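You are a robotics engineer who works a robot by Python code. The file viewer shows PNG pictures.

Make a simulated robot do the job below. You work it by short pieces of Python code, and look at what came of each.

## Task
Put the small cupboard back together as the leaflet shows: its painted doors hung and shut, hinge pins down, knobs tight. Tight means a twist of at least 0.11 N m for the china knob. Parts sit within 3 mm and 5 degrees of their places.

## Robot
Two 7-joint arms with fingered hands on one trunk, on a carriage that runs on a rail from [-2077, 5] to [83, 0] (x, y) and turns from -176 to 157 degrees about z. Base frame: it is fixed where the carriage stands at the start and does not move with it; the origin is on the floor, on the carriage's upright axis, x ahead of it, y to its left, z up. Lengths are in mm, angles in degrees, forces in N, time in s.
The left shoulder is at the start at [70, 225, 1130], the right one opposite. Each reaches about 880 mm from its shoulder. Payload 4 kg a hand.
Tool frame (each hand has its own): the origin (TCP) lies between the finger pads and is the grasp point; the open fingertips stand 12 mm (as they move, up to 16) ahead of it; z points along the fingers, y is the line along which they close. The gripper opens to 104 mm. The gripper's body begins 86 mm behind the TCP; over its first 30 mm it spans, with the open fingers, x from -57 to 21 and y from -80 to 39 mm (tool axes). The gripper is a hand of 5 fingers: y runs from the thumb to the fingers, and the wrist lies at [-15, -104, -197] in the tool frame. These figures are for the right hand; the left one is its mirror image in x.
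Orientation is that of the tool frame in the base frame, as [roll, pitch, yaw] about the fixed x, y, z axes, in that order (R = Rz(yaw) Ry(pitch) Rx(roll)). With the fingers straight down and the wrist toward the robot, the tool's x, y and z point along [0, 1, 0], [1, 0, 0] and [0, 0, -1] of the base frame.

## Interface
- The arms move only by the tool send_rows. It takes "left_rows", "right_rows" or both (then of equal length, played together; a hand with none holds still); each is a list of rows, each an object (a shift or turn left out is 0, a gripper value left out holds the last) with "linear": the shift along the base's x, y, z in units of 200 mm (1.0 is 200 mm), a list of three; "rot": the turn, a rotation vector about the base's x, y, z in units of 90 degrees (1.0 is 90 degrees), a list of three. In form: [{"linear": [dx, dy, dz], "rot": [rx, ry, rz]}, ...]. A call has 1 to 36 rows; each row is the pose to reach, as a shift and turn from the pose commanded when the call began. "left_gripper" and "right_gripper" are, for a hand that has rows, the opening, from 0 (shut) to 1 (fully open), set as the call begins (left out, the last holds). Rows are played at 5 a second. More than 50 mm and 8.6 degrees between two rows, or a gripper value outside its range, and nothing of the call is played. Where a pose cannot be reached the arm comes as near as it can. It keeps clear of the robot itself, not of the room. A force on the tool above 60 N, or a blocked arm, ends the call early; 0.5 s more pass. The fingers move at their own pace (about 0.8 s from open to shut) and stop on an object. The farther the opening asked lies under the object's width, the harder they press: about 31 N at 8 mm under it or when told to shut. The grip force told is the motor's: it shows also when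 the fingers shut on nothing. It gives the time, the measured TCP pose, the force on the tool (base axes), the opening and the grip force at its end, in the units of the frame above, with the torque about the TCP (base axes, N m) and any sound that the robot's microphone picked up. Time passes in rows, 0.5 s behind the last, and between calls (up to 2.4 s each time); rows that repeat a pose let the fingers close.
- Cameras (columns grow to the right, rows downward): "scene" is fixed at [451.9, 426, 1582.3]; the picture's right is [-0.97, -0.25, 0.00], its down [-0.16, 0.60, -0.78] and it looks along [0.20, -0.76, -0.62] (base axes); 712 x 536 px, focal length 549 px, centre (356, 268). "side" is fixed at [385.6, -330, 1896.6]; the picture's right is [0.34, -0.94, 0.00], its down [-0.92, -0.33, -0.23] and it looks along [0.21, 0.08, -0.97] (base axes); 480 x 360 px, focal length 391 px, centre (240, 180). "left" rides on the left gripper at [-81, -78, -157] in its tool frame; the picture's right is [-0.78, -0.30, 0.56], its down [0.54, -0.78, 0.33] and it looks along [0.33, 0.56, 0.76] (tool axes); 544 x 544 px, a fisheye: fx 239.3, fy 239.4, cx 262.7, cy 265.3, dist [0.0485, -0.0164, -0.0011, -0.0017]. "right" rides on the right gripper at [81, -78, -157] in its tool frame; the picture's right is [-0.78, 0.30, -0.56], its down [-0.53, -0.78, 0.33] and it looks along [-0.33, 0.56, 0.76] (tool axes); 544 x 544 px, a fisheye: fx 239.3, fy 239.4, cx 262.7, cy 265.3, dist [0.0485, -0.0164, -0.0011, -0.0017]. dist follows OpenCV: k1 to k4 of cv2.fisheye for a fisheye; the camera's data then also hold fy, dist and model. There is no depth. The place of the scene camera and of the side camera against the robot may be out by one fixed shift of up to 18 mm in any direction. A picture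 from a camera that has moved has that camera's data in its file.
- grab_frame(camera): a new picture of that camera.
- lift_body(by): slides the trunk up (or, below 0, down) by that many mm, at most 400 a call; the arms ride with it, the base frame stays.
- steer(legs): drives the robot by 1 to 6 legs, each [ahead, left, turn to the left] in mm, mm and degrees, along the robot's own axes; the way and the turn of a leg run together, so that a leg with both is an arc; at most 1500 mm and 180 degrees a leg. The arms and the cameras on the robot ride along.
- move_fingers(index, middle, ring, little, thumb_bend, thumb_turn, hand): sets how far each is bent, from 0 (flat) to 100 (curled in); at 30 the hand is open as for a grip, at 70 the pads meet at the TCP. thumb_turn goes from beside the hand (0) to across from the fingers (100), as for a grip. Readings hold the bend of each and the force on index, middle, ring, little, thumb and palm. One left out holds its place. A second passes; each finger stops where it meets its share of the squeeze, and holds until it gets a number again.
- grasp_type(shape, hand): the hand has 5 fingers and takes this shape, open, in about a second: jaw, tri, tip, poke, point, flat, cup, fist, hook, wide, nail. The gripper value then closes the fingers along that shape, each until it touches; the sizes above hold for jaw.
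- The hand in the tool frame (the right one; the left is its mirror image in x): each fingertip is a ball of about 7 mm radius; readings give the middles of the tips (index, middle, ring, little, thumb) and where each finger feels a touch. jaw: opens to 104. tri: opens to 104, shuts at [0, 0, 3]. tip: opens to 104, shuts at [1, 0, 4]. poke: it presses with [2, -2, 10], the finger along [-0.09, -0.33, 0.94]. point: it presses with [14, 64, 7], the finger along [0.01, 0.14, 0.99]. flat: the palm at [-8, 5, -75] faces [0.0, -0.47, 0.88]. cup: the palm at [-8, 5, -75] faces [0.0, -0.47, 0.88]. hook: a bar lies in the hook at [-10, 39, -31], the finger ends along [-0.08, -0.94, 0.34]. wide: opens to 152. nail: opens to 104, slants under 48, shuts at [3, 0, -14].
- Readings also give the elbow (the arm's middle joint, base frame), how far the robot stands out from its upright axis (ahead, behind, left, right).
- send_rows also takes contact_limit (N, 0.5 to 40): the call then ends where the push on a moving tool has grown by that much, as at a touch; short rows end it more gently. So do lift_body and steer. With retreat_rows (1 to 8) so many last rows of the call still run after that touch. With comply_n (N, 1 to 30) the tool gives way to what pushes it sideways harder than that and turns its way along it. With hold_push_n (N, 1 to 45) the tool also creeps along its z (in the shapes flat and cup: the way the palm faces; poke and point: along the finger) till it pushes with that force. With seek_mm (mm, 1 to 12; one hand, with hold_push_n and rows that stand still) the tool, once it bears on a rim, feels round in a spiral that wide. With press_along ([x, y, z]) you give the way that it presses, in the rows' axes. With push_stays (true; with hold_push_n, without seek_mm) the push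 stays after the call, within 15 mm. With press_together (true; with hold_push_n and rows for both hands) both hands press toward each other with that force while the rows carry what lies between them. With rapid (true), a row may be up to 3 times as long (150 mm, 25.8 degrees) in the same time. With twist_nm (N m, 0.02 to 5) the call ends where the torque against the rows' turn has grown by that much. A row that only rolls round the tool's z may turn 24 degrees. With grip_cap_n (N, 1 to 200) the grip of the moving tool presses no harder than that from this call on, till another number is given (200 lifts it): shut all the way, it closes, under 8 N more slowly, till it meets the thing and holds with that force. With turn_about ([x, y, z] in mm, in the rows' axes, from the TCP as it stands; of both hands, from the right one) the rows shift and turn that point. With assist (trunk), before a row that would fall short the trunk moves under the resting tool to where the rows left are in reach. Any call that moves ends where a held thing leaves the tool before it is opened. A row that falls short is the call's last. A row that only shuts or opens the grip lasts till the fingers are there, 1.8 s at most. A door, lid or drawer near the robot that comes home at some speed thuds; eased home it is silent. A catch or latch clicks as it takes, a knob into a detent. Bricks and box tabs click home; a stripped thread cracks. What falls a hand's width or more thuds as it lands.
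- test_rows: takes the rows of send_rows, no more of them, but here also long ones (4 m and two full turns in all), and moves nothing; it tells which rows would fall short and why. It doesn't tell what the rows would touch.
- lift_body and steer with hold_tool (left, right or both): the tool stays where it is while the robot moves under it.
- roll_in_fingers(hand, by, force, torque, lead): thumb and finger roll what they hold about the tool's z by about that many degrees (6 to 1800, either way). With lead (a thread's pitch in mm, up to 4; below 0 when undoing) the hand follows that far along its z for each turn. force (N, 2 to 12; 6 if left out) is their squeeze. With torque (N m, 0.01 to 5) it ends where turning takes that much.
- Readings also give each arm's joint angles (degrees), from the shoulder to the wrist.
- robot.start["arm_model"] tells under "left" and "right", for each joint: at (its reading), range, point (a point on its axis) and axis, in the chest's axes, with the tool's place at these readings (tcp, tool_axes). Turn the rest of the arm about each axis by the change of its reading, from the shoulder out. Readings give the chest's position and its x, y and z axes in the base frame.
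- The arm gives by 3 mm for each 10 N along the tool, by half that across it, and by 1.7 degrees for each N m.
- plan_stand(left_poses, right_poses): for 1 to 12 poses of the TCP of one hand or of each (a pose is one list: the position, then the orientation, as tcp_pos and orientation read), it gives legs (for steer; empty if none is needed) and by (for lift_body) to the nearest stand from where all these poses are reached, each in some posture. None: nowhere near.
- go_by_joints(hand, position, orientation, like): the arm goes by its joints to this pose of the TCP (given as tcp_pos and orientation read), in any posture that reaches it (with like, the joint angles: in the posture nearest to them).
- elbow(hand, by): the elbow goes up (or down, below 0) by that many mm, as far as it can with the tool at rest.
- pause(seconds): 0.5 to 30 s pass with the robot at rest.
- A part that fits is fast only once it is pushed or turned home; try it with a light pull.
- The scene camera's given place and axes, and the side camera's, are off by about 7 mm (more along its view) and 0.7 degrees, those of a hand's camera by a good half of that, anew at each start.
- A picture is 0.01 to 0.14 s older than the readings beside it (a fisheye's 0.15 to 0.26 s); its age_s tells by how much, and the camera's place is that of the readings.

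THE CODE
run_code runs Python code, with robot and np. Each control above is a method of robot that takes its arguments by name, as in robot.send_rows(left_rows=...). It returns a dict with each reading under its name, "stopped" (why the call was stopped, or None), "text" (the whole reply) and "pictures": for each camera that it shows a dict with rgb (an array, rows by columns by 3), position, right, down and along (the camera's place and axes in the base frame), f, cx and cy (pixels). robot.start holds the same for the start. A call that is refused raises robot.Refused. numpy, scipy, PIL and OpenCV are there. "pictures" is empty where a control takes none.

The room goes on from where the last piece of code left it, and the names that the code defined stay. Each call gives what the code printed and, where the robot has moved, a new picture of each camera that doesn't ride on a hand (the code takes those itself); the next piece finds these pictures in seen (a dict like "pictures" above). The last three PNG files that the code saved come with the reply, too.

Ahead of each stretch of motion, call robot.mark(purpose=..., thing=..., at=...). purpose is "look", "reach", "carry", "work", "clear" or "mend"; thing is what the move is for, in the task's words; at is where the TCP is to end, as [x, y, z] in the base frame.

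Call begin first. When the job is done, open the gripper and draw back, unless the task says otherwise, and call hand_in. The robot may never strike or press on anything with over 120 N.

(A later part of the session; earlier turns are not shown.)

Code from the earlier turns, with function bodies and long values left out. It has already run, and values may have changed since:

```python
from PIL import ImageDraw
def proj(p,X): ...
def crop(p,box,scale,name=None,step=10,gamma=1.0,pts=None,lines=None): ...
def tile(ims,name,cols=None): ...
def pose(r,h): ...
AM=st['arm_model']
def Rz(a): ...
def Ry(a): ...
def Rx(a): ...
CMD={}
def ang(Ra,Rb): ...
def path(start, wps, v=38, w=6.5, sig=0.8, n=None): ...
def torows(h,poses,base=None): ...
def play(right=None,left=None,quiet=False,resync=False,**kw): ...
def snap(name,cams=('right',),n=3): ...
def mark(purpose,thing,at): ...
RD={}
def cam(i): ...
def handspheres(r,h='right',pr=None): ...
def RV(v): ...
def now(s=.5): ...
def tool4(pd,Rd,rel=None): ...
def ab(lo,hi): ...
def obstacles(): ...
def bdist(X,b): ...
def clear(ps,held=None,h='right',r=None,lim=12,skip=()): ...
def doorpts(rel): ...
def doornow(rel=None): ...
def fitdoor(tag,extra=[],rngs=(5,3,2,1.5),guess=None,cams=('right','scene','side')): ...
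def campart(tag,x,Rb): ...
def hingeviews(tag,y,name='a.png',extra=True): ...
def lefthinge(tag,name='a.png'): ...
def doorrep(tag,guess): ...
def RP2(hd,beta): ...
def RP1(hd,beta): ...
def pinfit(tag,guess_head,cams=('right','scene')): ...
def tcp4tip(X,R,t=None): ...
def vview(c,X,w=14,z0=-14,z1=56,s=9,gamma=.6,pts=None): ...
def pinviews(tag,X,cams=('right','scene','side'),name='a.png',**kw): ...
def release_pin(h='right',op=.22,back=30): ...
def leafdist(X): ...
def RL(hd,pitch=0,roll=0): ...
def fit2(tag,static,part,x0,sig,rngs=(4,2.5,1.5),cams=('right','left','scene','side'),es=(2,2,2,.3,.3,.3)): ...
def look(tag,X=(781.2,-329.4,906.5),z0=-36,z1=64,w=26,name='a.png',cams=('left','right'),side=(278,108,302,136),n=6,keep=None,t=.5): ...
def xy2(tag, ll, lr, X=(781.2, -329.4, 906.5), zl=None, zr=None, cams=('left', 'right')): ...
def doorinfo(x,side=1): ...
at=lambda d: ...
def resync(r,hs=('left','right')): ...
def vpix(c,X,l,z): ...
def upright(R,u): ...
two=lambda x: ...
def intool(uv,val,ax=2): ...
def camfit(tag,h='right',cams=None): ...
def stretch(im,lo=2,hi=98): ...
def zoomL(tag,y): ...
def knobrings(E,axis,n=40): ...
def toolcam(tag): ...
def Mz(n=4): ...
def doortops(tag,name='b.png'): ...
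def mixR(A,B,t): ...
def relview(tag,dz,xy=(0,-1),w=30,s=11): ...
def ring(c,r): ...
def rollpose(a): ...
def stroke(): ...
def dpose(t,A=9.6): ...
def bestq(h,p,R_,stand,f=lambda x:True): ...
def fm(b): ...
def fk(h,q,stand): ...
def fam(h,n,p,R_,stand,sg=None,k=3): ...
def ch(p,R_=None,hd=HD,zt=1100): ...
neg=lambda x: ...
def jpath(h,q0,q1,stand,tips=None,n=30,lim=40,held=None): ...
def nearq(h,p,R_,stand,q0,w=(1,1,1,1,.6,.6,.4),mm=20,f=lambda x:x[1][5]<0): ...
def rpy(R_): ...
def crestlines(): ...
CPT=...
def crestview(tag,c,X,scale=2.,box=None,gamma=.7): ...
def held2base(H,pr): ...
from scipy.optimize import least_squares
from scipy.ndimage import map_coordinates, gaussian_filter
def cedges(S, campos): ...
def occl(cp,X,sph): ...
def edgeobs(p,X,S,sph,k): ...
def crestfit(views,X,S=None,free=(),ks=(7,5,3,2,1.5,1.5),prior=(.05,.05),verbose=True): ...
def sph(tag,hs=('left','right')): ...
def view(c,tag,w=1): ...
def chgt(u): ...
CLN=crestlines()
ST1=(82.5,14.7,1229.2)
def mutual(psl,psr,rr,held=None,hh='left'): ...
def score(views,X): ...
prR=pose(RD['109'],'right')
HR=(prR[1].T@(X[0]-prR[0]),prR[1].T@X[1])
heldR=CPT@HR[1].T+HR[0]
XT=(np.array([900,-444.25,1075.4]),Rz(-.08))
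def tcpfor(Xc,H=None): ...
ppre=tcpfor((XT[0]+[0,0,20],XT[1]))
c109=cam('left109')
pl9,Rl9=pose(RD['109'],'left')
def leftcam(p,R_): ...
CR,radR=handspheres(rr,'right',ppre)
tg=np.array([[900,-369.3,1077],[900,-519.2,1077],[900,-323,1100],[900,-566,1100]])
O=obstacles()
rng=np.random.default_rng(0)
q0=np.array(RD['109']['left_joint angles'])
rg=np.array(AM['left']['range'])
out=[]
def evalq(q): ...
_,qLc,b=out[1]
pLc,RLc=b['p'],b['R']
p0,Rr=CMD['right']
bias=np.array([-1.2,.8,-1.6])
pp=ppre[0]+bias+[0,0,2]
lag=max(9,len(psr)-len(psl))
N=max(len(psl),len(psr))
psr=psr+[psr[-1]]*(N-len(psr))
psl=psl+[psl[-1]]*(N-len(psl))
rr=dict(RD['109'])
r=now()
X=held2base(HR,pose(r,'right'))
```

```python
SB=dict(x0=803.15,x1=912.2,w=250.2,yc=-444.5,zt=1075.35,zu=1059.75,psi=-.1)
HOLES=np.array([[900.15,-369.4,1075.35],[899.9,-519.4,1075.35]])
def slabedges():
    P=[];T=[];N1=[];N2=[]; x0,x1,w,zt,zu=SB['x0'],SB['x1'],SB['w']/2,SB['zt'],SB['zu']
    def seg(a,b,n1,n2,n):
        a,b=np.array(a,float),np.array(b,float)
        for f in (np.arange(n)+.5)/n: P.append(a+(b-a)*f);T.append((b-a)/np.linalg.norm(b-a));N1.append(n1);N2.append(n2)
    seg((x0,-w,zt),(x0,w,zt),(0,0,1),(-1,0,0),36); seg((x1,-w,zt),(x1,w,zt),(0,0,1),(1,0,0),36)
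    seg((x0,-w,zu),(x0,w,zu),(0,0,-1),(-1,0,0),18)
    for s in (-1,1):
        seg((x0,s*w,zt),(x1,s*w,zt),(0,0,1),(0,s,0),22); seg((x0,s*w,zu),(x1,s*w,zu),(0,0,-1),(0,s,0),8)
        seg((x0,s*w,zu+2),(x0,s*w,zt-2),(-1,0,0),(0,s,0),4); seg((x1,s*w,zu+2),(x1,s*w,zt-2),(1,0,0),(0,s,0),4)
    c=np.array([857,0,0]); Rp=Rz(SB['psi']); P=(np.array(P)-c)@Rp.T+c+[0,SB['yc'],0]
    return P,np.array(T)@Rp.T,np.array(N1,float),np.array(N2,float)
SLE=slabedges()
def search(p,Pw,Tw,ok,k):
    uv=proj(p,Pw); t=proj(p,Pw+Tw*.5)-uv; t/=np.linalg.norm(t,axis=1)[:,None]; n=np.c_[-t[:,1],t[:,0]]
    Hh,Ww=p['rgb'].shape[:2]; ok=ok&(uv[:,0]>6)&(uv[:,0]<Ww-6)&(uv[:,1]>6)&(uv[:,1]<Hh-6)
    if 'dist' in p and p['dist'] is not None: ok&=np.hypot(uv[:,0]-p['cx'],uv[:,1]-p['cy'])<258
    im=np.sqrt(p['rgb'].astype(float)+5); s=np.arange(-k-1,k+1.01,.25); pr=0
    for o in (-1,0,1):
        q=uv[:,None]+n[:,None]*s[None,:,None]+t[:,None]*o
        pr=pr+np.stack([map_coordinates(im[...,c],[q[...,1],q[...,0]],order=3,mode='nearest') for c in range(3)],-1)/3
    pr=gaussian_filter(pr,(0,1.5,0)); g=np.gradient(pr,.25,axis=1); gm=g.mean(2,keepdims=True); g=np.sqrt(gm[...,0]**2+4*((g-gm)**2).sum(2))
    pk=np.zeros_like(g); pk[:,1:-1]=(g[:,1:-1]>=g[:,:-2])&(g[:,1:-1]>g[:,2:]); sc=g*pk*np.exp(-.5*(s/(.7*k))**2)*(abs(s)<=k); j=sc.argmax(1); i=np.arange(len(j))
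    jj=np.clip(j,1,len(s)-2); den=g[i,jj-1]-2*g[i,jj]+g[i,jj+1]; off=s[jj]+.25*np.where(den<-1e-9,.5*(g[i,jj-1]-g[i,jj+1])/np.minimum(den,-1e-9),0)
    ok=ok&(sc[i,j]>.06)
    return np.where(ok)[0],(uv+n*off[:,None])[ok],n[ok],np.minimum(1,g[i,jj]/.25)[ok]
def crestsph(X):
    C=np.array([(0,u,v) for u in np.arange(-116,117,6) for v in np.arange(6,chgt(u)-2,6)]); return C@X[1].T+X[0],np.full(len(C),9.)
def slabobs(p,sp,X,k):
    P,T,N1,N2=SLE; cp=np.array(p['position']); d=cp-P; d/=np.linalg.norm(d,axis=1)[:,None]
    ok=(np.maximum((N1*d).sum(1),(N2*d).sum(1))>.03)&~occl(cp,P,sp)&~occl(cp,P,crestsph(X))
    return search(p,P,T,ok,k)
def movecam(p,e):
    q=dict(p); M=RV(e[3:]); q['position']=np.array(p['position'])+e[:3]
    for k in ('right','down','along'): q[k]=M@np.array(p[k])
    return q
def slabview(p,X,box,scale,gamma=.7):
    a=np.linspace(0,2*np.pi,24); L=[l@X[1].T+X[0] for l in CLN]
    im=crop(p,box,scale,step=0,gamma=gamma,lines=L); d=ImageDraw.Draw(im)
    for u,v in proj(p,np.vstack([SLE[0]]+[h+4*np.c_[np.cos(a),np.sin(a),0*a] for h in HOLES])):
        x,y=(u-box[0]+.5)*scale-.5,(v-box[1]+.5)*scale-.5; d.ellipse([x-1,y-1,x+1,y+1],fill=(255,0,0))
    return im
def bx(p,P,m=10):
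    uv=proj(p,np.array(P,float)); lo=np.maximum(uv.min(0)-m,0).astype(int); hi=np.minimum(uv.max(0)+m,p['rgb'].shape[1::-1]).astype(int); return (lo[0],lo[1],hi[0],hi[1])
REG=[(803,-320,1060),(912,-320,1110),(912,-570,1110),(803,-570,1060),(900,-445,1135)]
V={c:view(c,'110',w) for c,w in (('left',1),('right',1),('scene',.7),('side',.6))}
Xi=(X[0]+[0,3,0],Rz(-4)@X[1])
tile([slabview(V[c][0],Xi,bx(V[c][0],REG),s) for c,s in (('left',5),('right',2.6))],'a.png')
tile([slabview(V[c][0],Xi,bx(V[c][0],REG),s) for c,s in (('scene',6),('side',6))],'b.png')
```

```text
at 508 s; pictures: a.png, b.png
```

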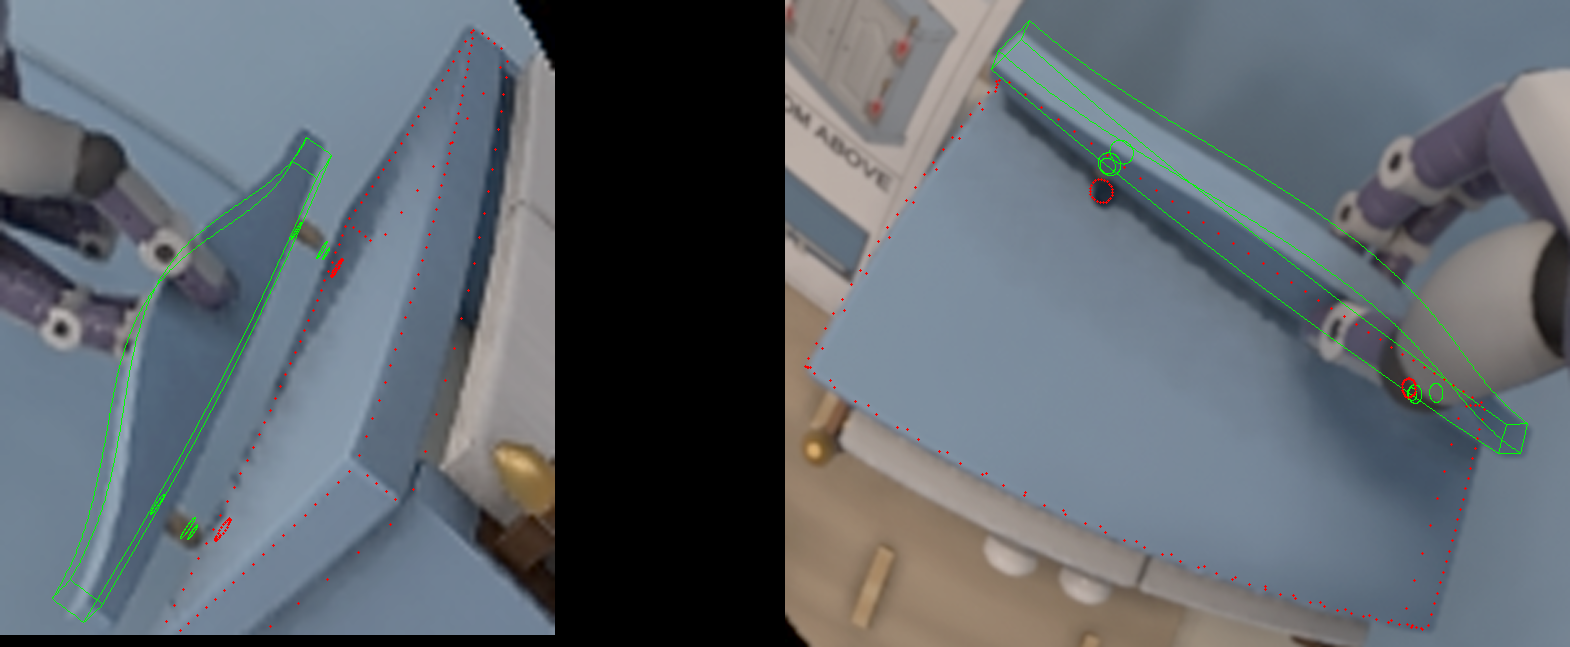

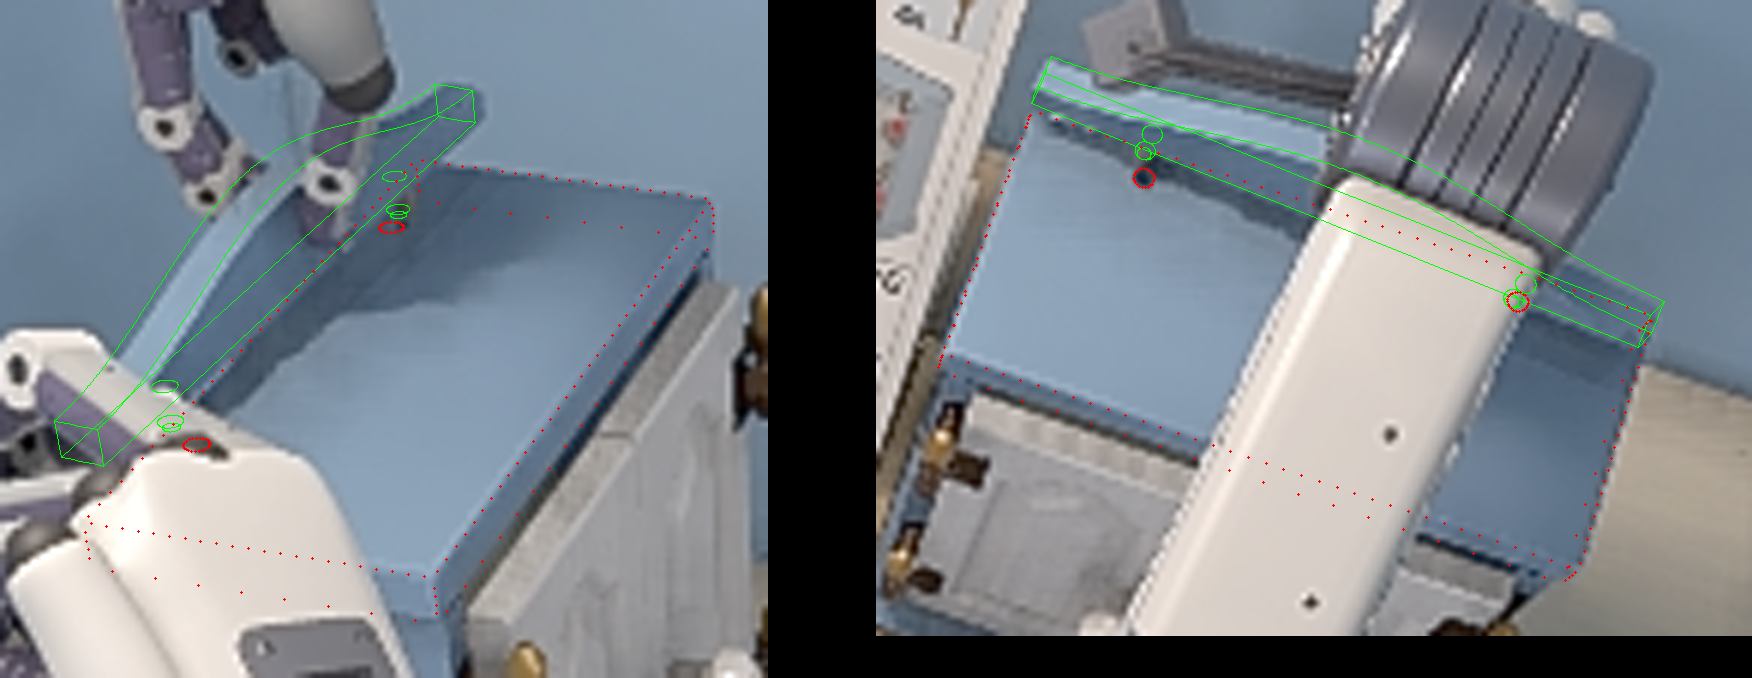

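```python
def holeobs(p,sp,X,k):
    a=np.linspace(0,2*np.pi,12,endpoint=False); P=np.vstack([h+4*np.c_[np.cos(a),np.sin(a),0*a] for h in HOLES]); T=np.vstack([np.c_[-np.sin(a),np.cos(a),0*a]]*2)
    cp=np.array(p['position']); d=cp-P; el=d[:,2]/np.linalg.norm(d,axis=1); C,rad=crestsph(X)
    ok=(el>.8)&~occl(cp,P,sp)&~occl(cp,P,(C,rad-2)); return P,search(p,P,T,ok,min(k,1.5))
def camcal(v,X,sd=(2,.3),ks=(3,2,1.5,1.5)):
    p,sp,w=v; e=np.zeros(6)
    for k in ks:
        q=movecam(p,e); idx,uv,n,wt=slabobs(q,sp,X,k*max(w,.7)); PH,(ih,uvh,nh,wh)=holeobs(q,sp,X,k)
        P=np.vstack([SLE[0][idx],PH[ih]]); uv=np.vstack([uv,uvh]); n=np.vstack([n,nh]); wt=np.r_[wt,wh*1.5]
        f=lambda x:np.r_[((proj(movecam(p,x),P)-uv)*n).sum(1)*wt,x[:3]*.5/sd[0],x[3:]*.5/sd[1]]
        s=least_squares(f,e,loss='cauchy',f_scale=max(.35,k/4),max_nfev=15); e=s.x
    return (movecam(p,e),sp,w),e,np.median(abs(s.fun)),len(P)
def measure(tag,X,cams=('left','right','scene','side'),ks=(4,3,2,1.5,1.5),show=True,starts=None):
    V={}
    for c in cams:
        w=dict(left=1,right=1,scene=.7,side=.6)[c]
        V[c],e,m,n=camcal(view(c,tag,w),X,sd=(2,.3) if c in('left','right') else (.7,.05)); print(c,e.round(2),'res %.2f n %d'%(m,n))
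    res=[]
    for Xs in (starts or [X]):
        Xf,_=crestfit(list(V.values()),Xs,ks=ks,prior=(.05,.15),verbose=starts is None); res.append((score(list(V.values()),Xf),Xf))
        if starts: print(round(res[-1][0]),Xf[0].round(1),np.round(rpy(Xf[1]),1))
    X=max(res,key=lambda x:x[0])[1]
    tips=np.array([[0,75,-14],[0,-75,-14.]])@X[1].T+X[0]
    print('crest',X[0].round(2),np.round(rpy(X[1]),2),'tips-holes',(tips-HOLES).round(2).tolist())
    if show:
        RG=np.array([(895,-318,1070),(912,-318,1115),(912,-570,1115),(885,-570,1070),(900,-445,1135),(880,-400,1070)])
        tile([slabview(V[c][0],X,bx(V[c][0],RG,8),s) for c,s in (('left',8),('right',3.5)) if c in V],'a.png')
        if 'scene' in V: tile([slabview(V[c][0],X,bx(V[c][0],RG,8),s) for c,s in (('scene',8),('side',8)) if c in V],'b.png')
    return X,V
st=[(np.array([898,-442,1095.]),Rz(y)@Rx(a)@Ry(b)) for y in (-4,) for a in (-1.5,0) for b in (-3,3)]
X,V=measure('110',Xi,starts=st)
```

```text
left [-1.27 -0.4  -0.54  0.1   0.35  0.46] res 0.11 n 132
right [ 1.09  1.03 -2.73 -0.06 -0.07  0.  ] res 0.12 n 87
scene [-0.05  0.19 -0.02  0.   -0.01  0.  ] res 0.14 n 95
side [ 0.14 -0.26 -2.3  -0.01 -0.01 -0.02] res 0.13 n 87
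303 [ 900.6 -439.2 1092.9] [-2.4 -2.3 -4.4]
303 [ 900.6 -439.2 1092.9] [-2.4 -2.3 -4.4]
303 [ 900.6 -439.2 1092.9] [-2.4 -2.3 -4.4]
303 [ 900.6 -439.2 1092.9] [-2.4 -2.3 -4.4]
crest [ 900.6  -439.25 1092.93] [-2.43 -2.32 -4.36] tips-holes [[6.8, 4.22, 0.43], [-4.6, 4.81, 6.78]]
at 508 s; pictures: a.png
```

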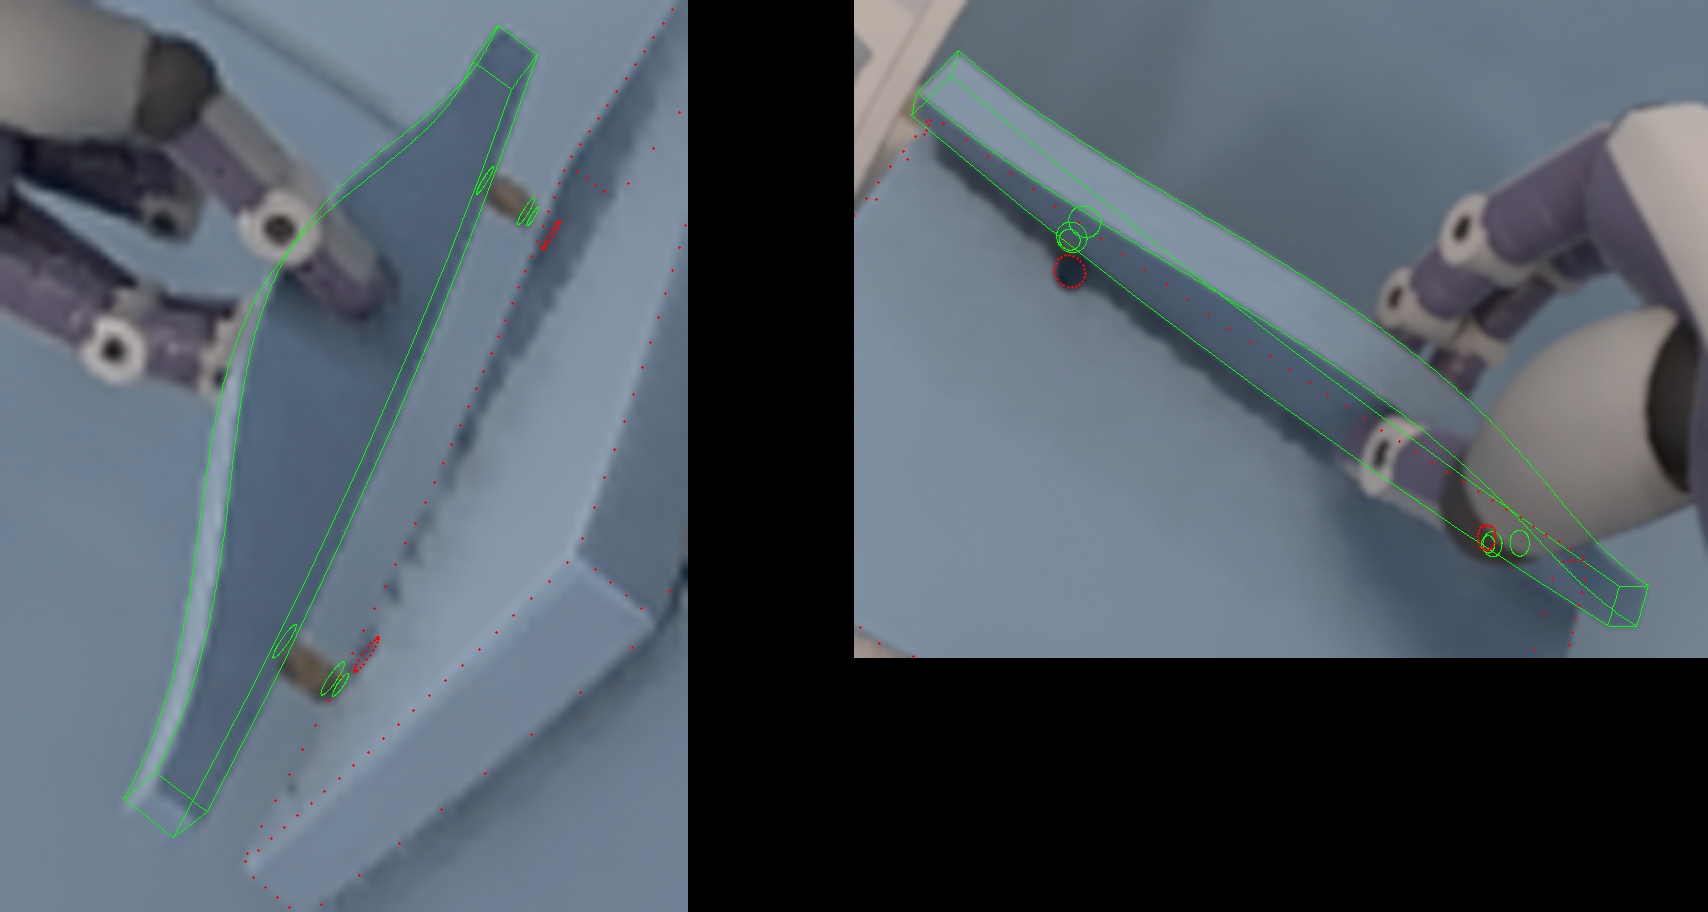

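```python
XT=(np.array([900.03,-444.4,1075.35]),Rz(-.095))
def corr(X,Xg,pr):
    M=Xg[1]@X[1].T; return (Xg[0]+M@(pr[0]-X[0]),M@pr[1])
pg=corr(X,(XT[0]+[0,0,17],XT[1]),CMD['right']); print(pg[0]-CMD['right'][0])
mid=((CMD['right'][0]+pg[0])/2+[0,0,1.5],mixR(CMD['right'][1],pg[1],.5))
ps=path(CMD['right'],[(mid[0],mid[1],2,1.2),(pg[0],pg[1],2,1.2)],sig=.5)
t=robot.test_rows(right_rows=torows('right',ps)); print(len(ps),t['text'][:60])
r=play(right=ps)
def shot(tag,cams=('left','right','scene','side'),n=10):
    r=now(); RD[tag]=r; snap(tag,cams,n=2); snap(tag,cams,n=n); print('F',r['right_mean force'],'tips',[r['right_fingertips'][i] for i in (0,1,4)],'ff',r['right_finger forces']); return r
shot('111'); X,V=measure('111',(XT[0]+[0,0,17],XT[1]))
```

```text
[ 1.22 -6.16 -1.1 ]
6 every row is in reach
right fingertips at the last pose, as 
t=510.0 right stopped: None tcp [ 903.2 -454.9 1117.8] cmd [ 902.8 -455.2 1118.1] rot err [-0.3  0.1 -0.2] F [0.6, -0.3, -1.0] M [0.02, 0.01, 0.01] w 4.5 gf 25.8
   q [95.4, 45.2, -62.9, 16.1, 70.9, -67.5, -23.1] elbow [506.6, -358.2, 1261.2] ff [9.2, 15.5, 0.0, 0.0, 24.7, 0.1] tips [[11.1, 5.6, 2.8], [-7.0, 8.0, 3.5], [-25.0, -4.2, -65.8], [-37.2, -5.0, -70.5], [-1.0, -14.7, 2.9]]
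    right_touch: [[8.9, 1.7, 3.0], [-7.8, 3.3, 3.1], -, -, [0.6, -10.9, 3.6]] | right joints allow a turn about the tool's z of: [60.0, 0.0]
F [0.4, -0.28, -0.2] tips [[9.0, 7.3, 3.7], [-8.0, 9.5, 2.9], [-1.0, -14.7, 2.9]] ff [8.3, 15.0, 0.1, 0.0, 23.2, 0.0]
Traceback (most recent call last):
  File "code199", line 61, in view
    C,rad,keep=sph(tag); p=cam(c+tag)
                           ~~~^^^^^^^
  File "code27", line 8, in cam
    c,p=IMG[i]; return corrf(c,p,CORR[c]+EIMG.get(i,0),FS[c])
                       ~~~~~^^^^^^^^^^^^^^^^^^^^^^^^^^^^^^^^^
  File "code27", line 4, in corrf
    q=corr(c,p,x); q['f']=p['f']*(1+fs/100)
  File "code211", line 3, in corr
    M=Xg[1]@X[1].T; return (Xg[0]+M@(pr[0]-X[0]),M@pr[1])
      ~~^^^
KeyError: 1
at 510 s; pictures: scene, side
```

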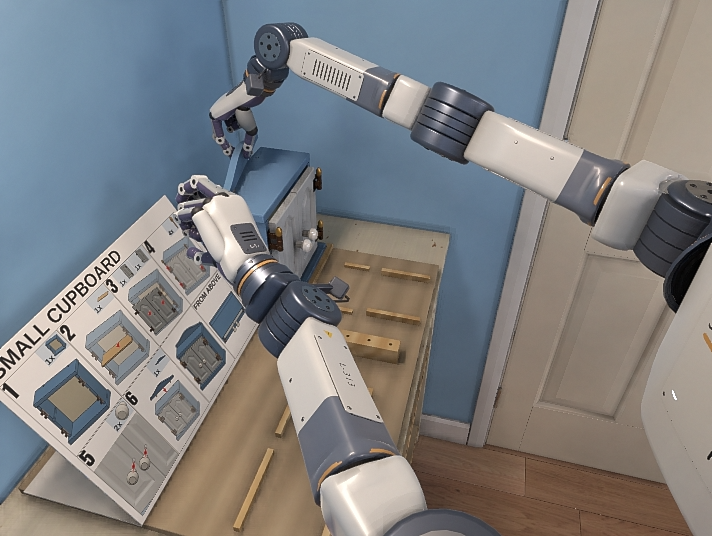

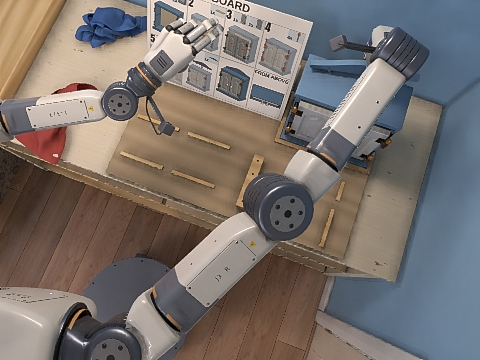

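```python
import linecache,re
newcorr=corr
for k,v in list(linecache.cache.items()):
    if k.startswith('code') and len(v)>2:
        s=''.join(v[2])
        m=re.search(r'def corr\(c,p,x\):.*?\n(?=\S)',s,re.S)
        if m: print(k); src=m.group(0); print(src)
exec(src); follow=newcorr
st=[(XT[0]+[0,dy,17],Rz(y)@Ry(b)) for y in (4,8,11) for dy in (-5,) for b in (-3,3)]
X,V=measure('111',st[2],starts=st)
```

```text
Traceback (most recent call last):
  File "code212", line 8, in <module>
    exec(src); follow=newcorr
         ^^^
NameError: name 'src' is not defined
at 510 s; pictures: none, as the robot has not moved
```

```python
follow=newcorr
L=linecache.getlines('code6'); j=[j for j,l in enumerate(L) if l.startswith('def corr(')][0]; exec(''.join(L[j:j+6]))
st=[(XT[0]+[0,dy,17],Rz(y)@Ry(b)) for y in (4,8,11) for dy in (-5,) for b in (-3,3)]
X,V=measure('111',st[2],starts=st)
```

```text
left [-0.47 -0.24 -0.73  0.11  0.34  0.38] res 0.12 n 131
right [ 0.23  2.72 -2.05 -0.09 -0.39  0.05] res 0.11 n 87
scene [-0.1   0.18 -0.11 -0.01  0.    0.02] res 0.12 n 96
side [ 0.19 -0.27 -2.58 -0.01 -0.01 -0.02] res 0.13 n 73
147 [ 898.1 -449.1 1093. ] [-3.  -1.   3.9]
141 [ 898.3 -448.  1092.6] [-2.9  0.4  3.7]
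325 [ 898.9 -448.  1092.4] [-0.9  2.7 11.4]
325 [ 898.9 -448.  1092.4] [-0.9  2.7 11.4]
325 [ 898.9 -448.  1092.4] [-0.9  2.7 11.4]
325 [ 898.9 -448.  1092.4] [-0.9  2.7 11.4]
crest [ 898.86 -448.   1092.37] [-0.86  2.71 11.43] tips-holes [[-16.81, -5.44, 1.91], [13.27, -2.43, 4.17]]
at 510 s; pictures: a.png
```

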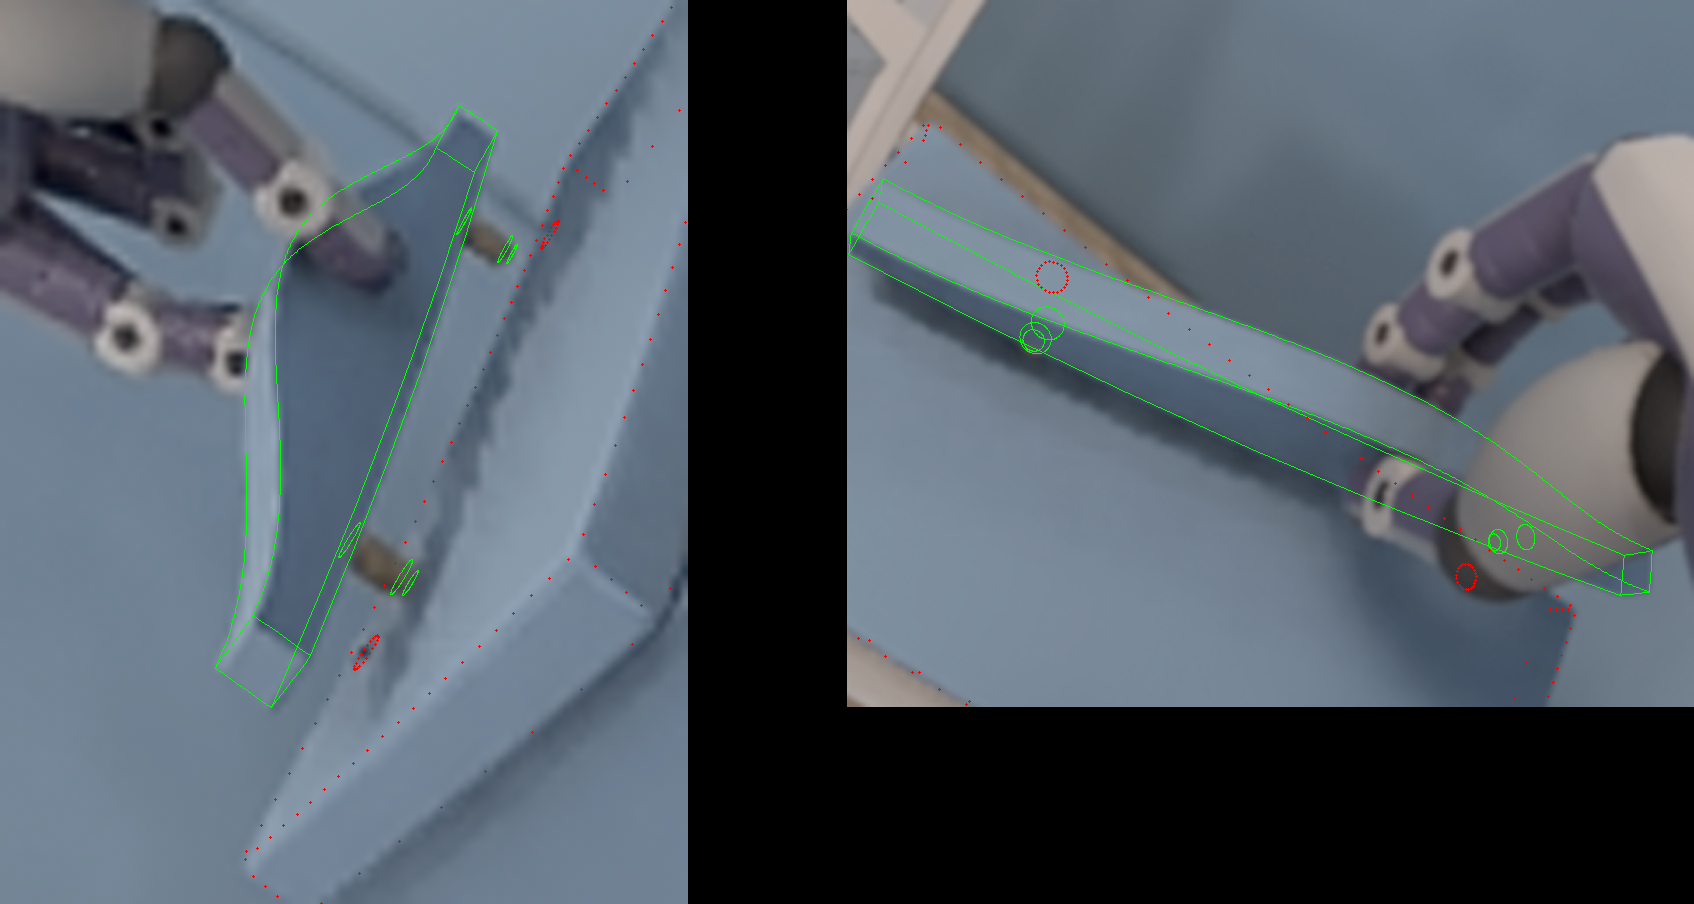

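```python
pn=(pp+[0,0,2],ppre[1])
ps=path(CMD['right'],[(pn[0],pn[1],3,1.5)],sig=.5)
mark('carry','crest',pp-[0,0,22])
r=play(right=ps,grip_cap_n=11)
def tipsx(r): return 't=%.1f'%r['time'],[r['right_fingertips'][i] for i in (0,1,4)],[r['right_finger forces'][i] for i in (0,1,4)]
for i in range(3):
    r=now(1); print(*tipsx(r))
shot('112')
st=[(XT[0]+[0,0,22],Rz(y)) for y in (-6,-2,2,6)]
X,V=measure('112',st[2],starts=st)
```

```text
t=512.1 right stopped: None tcp [ 903.3 -449.  1121.1] cmd [ 901.5 -449.1 1121.2] rot err [-0.2 -0.1  0.3] F [-0.6, -0.8, 0.0] M [0.01, 0.0, 0.01] w 7.1 gf 11.0
   q [91.0, 52.3, -64.7, 34.6, 67.0, -66.7, -7.9] elbow [488.4, -390.9, 1241.6] ff [4.9, 6.0, 0.1, 0.0, 10.8, 0.0] tips [[9.2, 8.1, 4.9], [-9.4, 8.5, 4.5], [-25.0, -4.2, -65.8], [-37.2, -5.0, -70.5], [-1.0, -14.7, 2.9]]
    right_touch: [[9.0, 3.8, 4.1], [-8.6, 4.4, 3.4], -, -, [-0.5, -10.1, 3.2]] | right joints allow a turn about the tool's z of: [70.0, -10.0]
t=513.1 [[9.4, 9.0, 4.2], [-9.6, 9.3, 4.5], [0.7, -15.2, 2.8]] [5.2, 5.4, 10.6]
t=514.1 [[9.4, 9.0, 4.2], [-9.6, 9.3, 4.5], [0.7, -15.2, 2.8]] [5.3, 5.3, 10.7]
t=515.1 [[8.8, 8.1, 3.6], [-9.8, 8.2, 4.6], [-1.6, -15.9, 3.0]] [5.7, 4.9, 10.6]
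F [0.03, 0.01, -0.28] tips [[8.8, 8.1, 3.6], [-9.8, 8.2, 4.6], [-1.6, -15.9, 3.0]] ff [5.6, 5.0, 0.0, 0.1, 10.4, 0.1]
left [-1.12 -0.49 -0.56  0.09  0.39  0.49] res 0.12 n 132
right [ 0.56  3.32 -3.32 -0.25 -0.47 -0.03] res 0.14 n 83
scene [-0.09  0.23 -0.09 -0.   -0.    0.01] res 0.15 n 96
side [ 0.17 -0.24 -2.15 -0.01 -0.01 -0.  ] res 0.17 n 86
116 [ 903.1 -440.9 1093.6] [-5.2 -3.5 -9. ]
329 [ 899.1 -443.6 1095.2] [-4.6  1.4 -0.3]
328 [ 899.1 -443.7 1095.2] [-4.5  1.5 -0.3]
343 [ 899.1 -442.5 1095.1] [-4.7  1.3 -0.3]
crest [ 899.1  -442.52 1095.08] [-4.69  1.3  -0.33] tips-holes [[-1.08, 0.49, -0.35], [-1.42, 0.99, 11.91]]
at 516 s; pictures: scene, side, a.png
```

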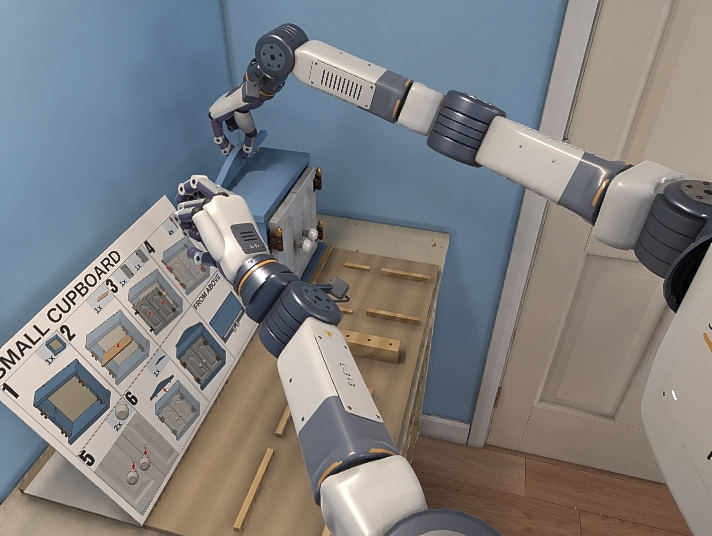

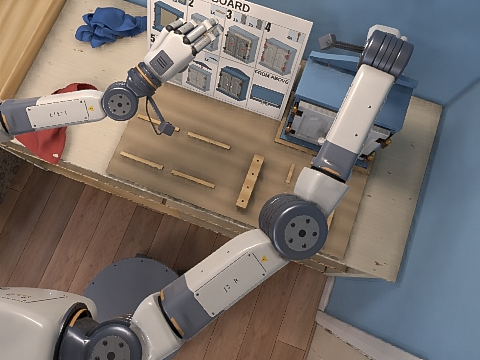

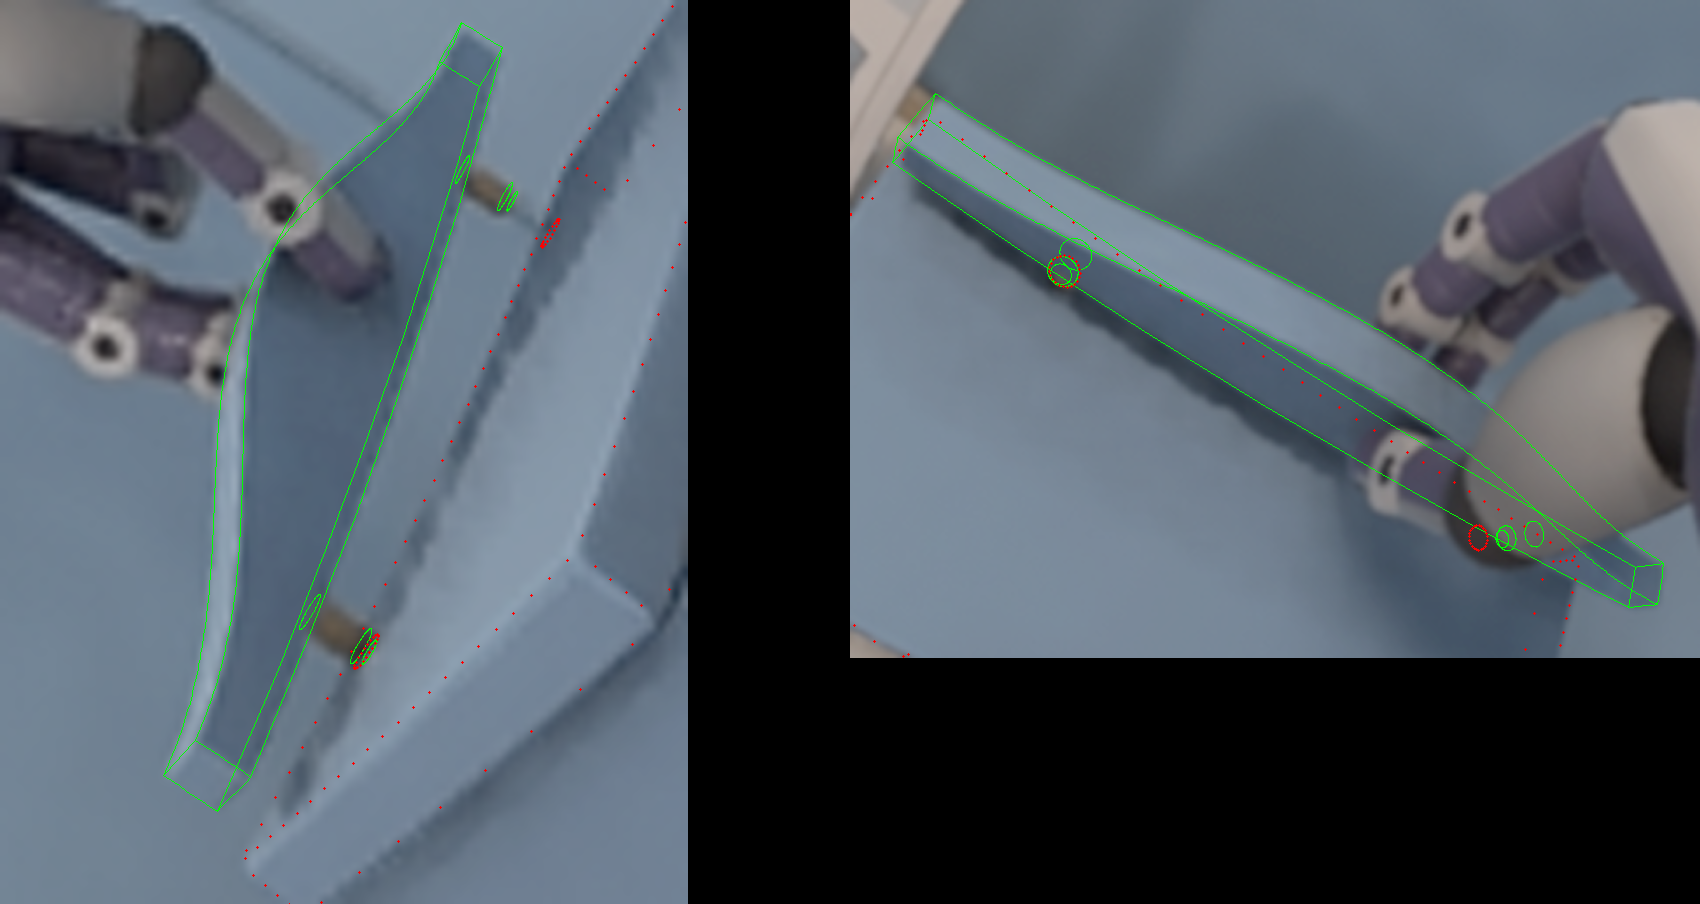

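```python
Rt=XT[1]@Rx(-1.4); Xg=(HOLES[0]+[0,0,-1.6]-Rt@[0,75,-14],Rt)
pg=follow(X,Xg,CMD['right']); print(pg[0]-CMD['right'][0],rpy(pg[1]))
p0,Rr=CMD['right']
ps=[(p0+(pg[0]-p0)*np.array([min(1,2*t),t,t]),mixR(Rr,pg[1],t)) for t in (.15,.35,.55,.75,.9,1)]
t=robot.test_rows(right_rows=torows('right',ps)); print(t['text'][:60])
r=play(right=ps,contact_limit=4)
shot('113'); X,V=measure('113',Xg,starts=[Xg,(Xg[0],Rx(-1.5)@Xg[1]),(Xg[0],Rx(1.5)@Xg[1])])
```

```text
[ 0.36 -3.   -5.87] [178.0526537229959, 2.7020382869809807, 90.02165280117295]
every row is in reach
right fingertips at the last pose, as 
t=517.3 right stopped: None tcp [ 902.8 -452.8 1116.9] cmd [ 901.9 -452.1 1115.4] rot err [-0.3  0.   0.1] F [0.1, 0.3, 0.3] M [0.0, 0.04, 0.02] w 8.1 gf 11.1
   q [89.7, 52.9, -62.7, 33.5, 69.6, -65.5, -9.2] elbow [486.6, -392.8, 1234.7] ff [5.5, 5.1, 0.0, 0.0, 10.6, 0.0] tips [[8.8, 8.1, 3.6], [-9.8, 8.2, 4.6], [-25.0, -4.2, -65.8], [-37.2, -5.0, -70.5], [-1.6, -15.9, 3.0]]
    right_touch: [[9.1, 3.6, 3.2], [-10.4, 3.4, 2.7], -, -, [-0.9, -11.4, 3.3]] | right joints allow a turn about the tool's z of: [70.0, -10.0]
F [-0.47, 0.34, -0.35] tips [[8.8, 8.1, 3.6], [-9.8, 8.2, 4.6], [-1.6, -15.9, 3.0]] ff [5.6, 4.8, 0.1, 0.1, 10.5, 0.1]
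left [-0.79 -0.43 -0.61  0.11  0.37  0.42] res 0.12 n 132
right [ 0.23 -0.38 -1.28  0.25 -0.3  -0.12] res 0.13 n 80
scene [-0.07  0.15 -0.12 -0.01  0.    0.01] res 0.12 n 88
side [ 0.18 -0.27 -2.46 -0.01 -0.01 -0.01] res 0.12 n 79
345 [ 900.8 -445.6 1089.6] [-0.9  0.4 -0.2]
345 [ 900.8 -445.6 1089.6] [-0.9  0.4 -0.2]
345 [ 900.8 -445.6 1089.6] [-0.9  0.4 -0.2]
crest [ 900.83 -445.63 1089.6 ] [-0.89  0.45 -0.17] tips-holes [[0.79, -1.46, -0.91], [0.6, -1.44, 1.42]]
at 518 s; pictures: scene, side, a.png
```

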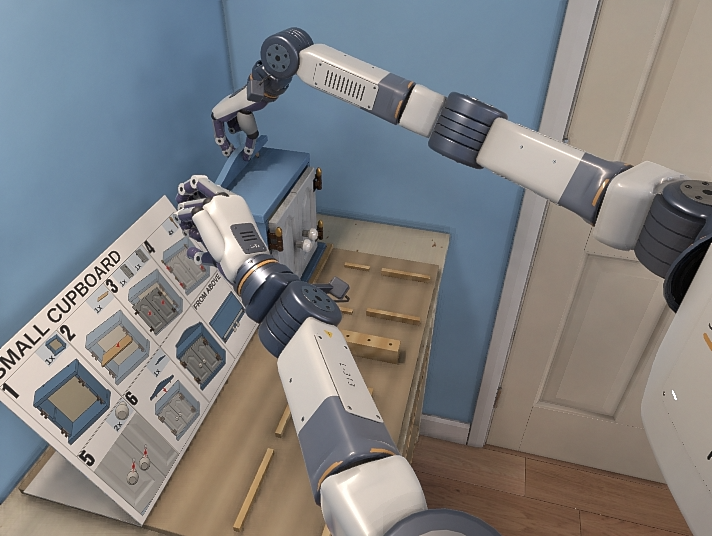

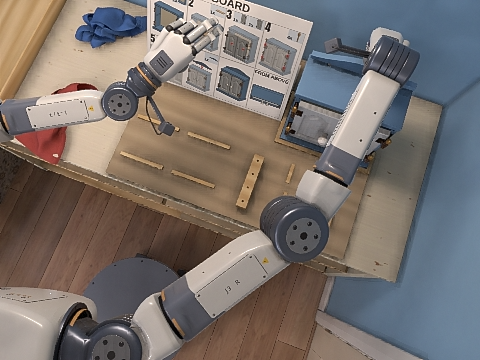

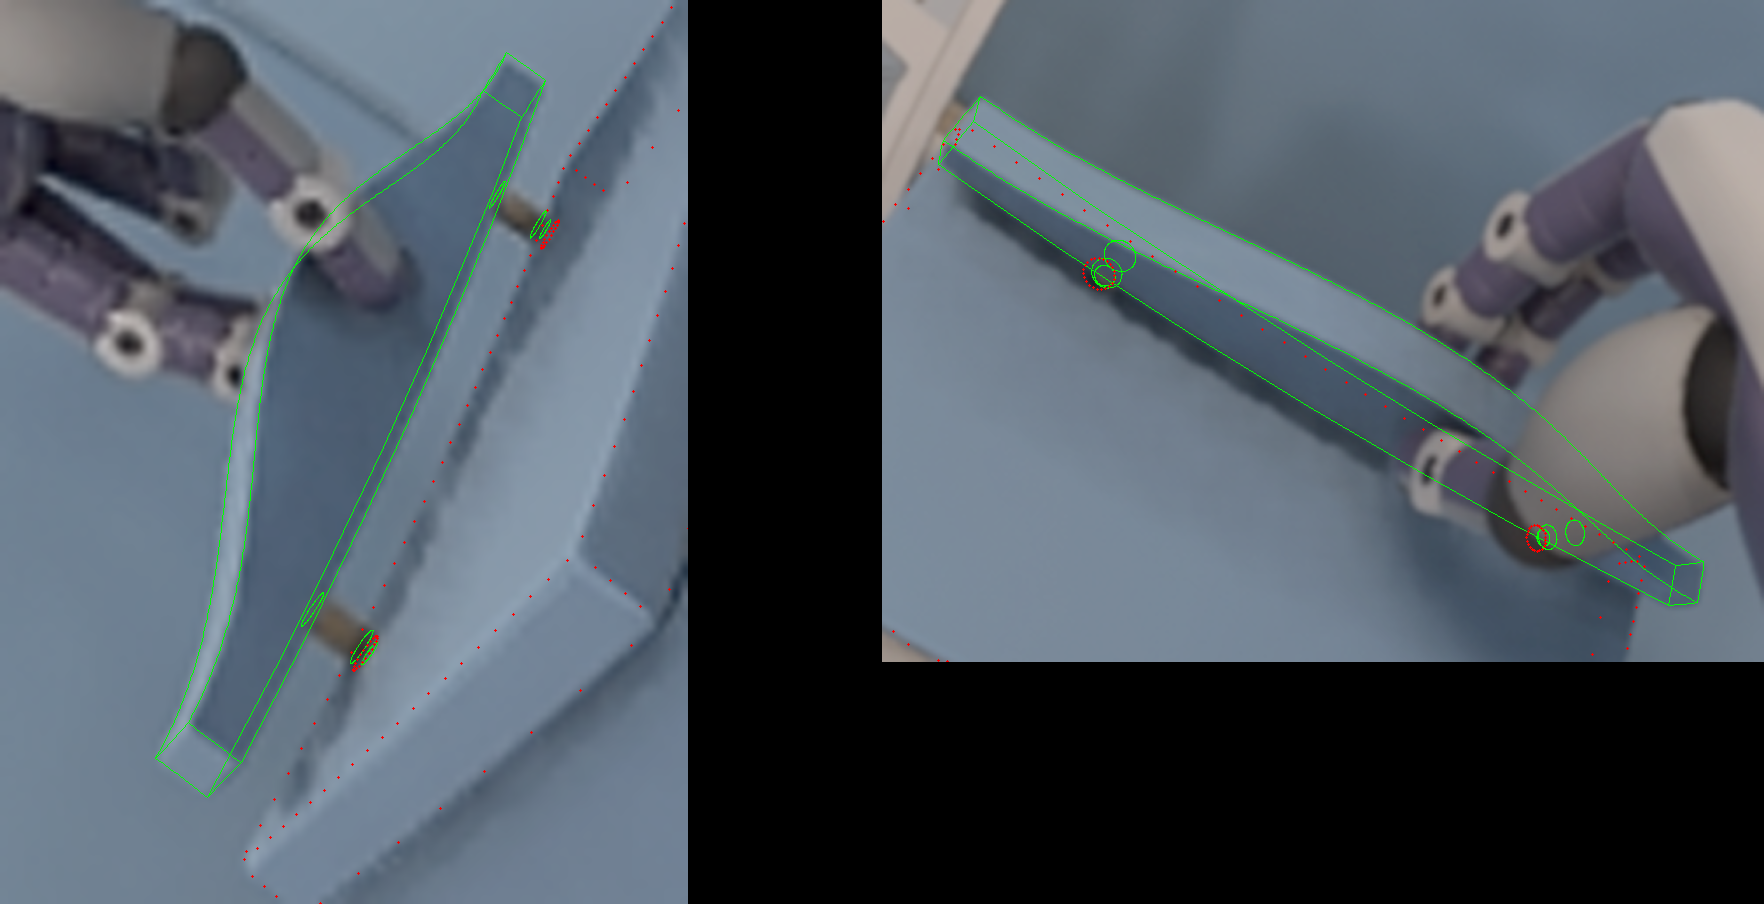

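```python
p0,Rr=CMD['right']; Rn=Rx(.6)@Rr
ds=[(-.3,.6,-.2),(-.55,1.1,-.9),(-.55,1.1,-2),(-.55,1.1,-3.2),(-.55,1.1,-4.5),(-.55,1.1,-6),(-.55,1.1,-7.5),(-.55,1.1,-9)]
ps=[(p0+np.array(d)+[0,-.25*min(1,k/2),0],mixR(Rr,Rn,min(1,k/2))) for k,d in enumerate(ds)]
r=play(right=ps,contact_limit=5)
shot('114'); X,V=measure('114',X,starts=[(XT[0]+[0,0,h],XT[1]) for h in (5,8,11,13.5)])
```

```text
t=519.7 right stopped: None tcp [ 902.1 -451.2 1105.7] cmd [ 901.4 -451.2 1106.4] rot err [-0.1  0.2  0.1] F [0.4, 0.1, -0.6] M [-0.02, -0.02, -0.02] w 8.2 gf 10.6
   q [88.5, 53.2, -62.1, 33.8, 70.4, -65.1, -9.0] elbow [484.8, -395.8, 1232.8] ff [5.4, 5.3, 0.1, 0.0, 10.5, 0.1] tips [[8.8, 8.1, 3.6], [-9.8, 8.2, 4.6], [-25.0, -4.2, -65.8], [-37.2, -5.0, -70.5], [-1.6, -15.9, 3.0]]
    right_touch: [[9.0, 3.5, 2.6], [-9.3, 3.2, 2.9], -, -, [-1.3, -10.7, 2.6]] | right joints allow a turn about the tool's z of: [70.0, -10.0]
F [-0.27, 0.11, -0.77] tips [[8.8, 8.1, 3.6], [-9.8, 8.2, 4.6], [-1.6, -15.9, 3.0]] ff [5.3, 5.3, 0.1, 0.0, 10.5, 0.1]
left [-1.53 -0.83 -1.12  0.1   0.25  0.57] res 0.14 n 132
right [-0.11 -1.5   1.46  0.73 -0.24 -0.06] res 0.15 n 83
scene [-0.03  0.15 -0.09 -0.   -0.    0.  ] res 0.13 n 88
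side [ 0.17 -0.27 -2.6  -0.01 -0.01 -0.01] res 0.11 n 78
288 [ 900.3 -444.3 1080.7] [-1.4  0.4 -0.4]
288 [ 900.3 -444.3 1080.7] [-1.4  0.4 -0.4]
288 [ 900.3 -444.4 1080.7] [-1.4  0.4 -0.4]
289 [ 900.3 -444.5 1080.7] [-1.3  0.4 -0.3]
crest [ 900.33 -444.46 1080.75] [-1.32  0.38 -0.33] tips-holes [[0.5, -0.41, -10.32], [-0.08, -0.36, -6.87]]
at 520 s; pictures: scene, side, a.png
```

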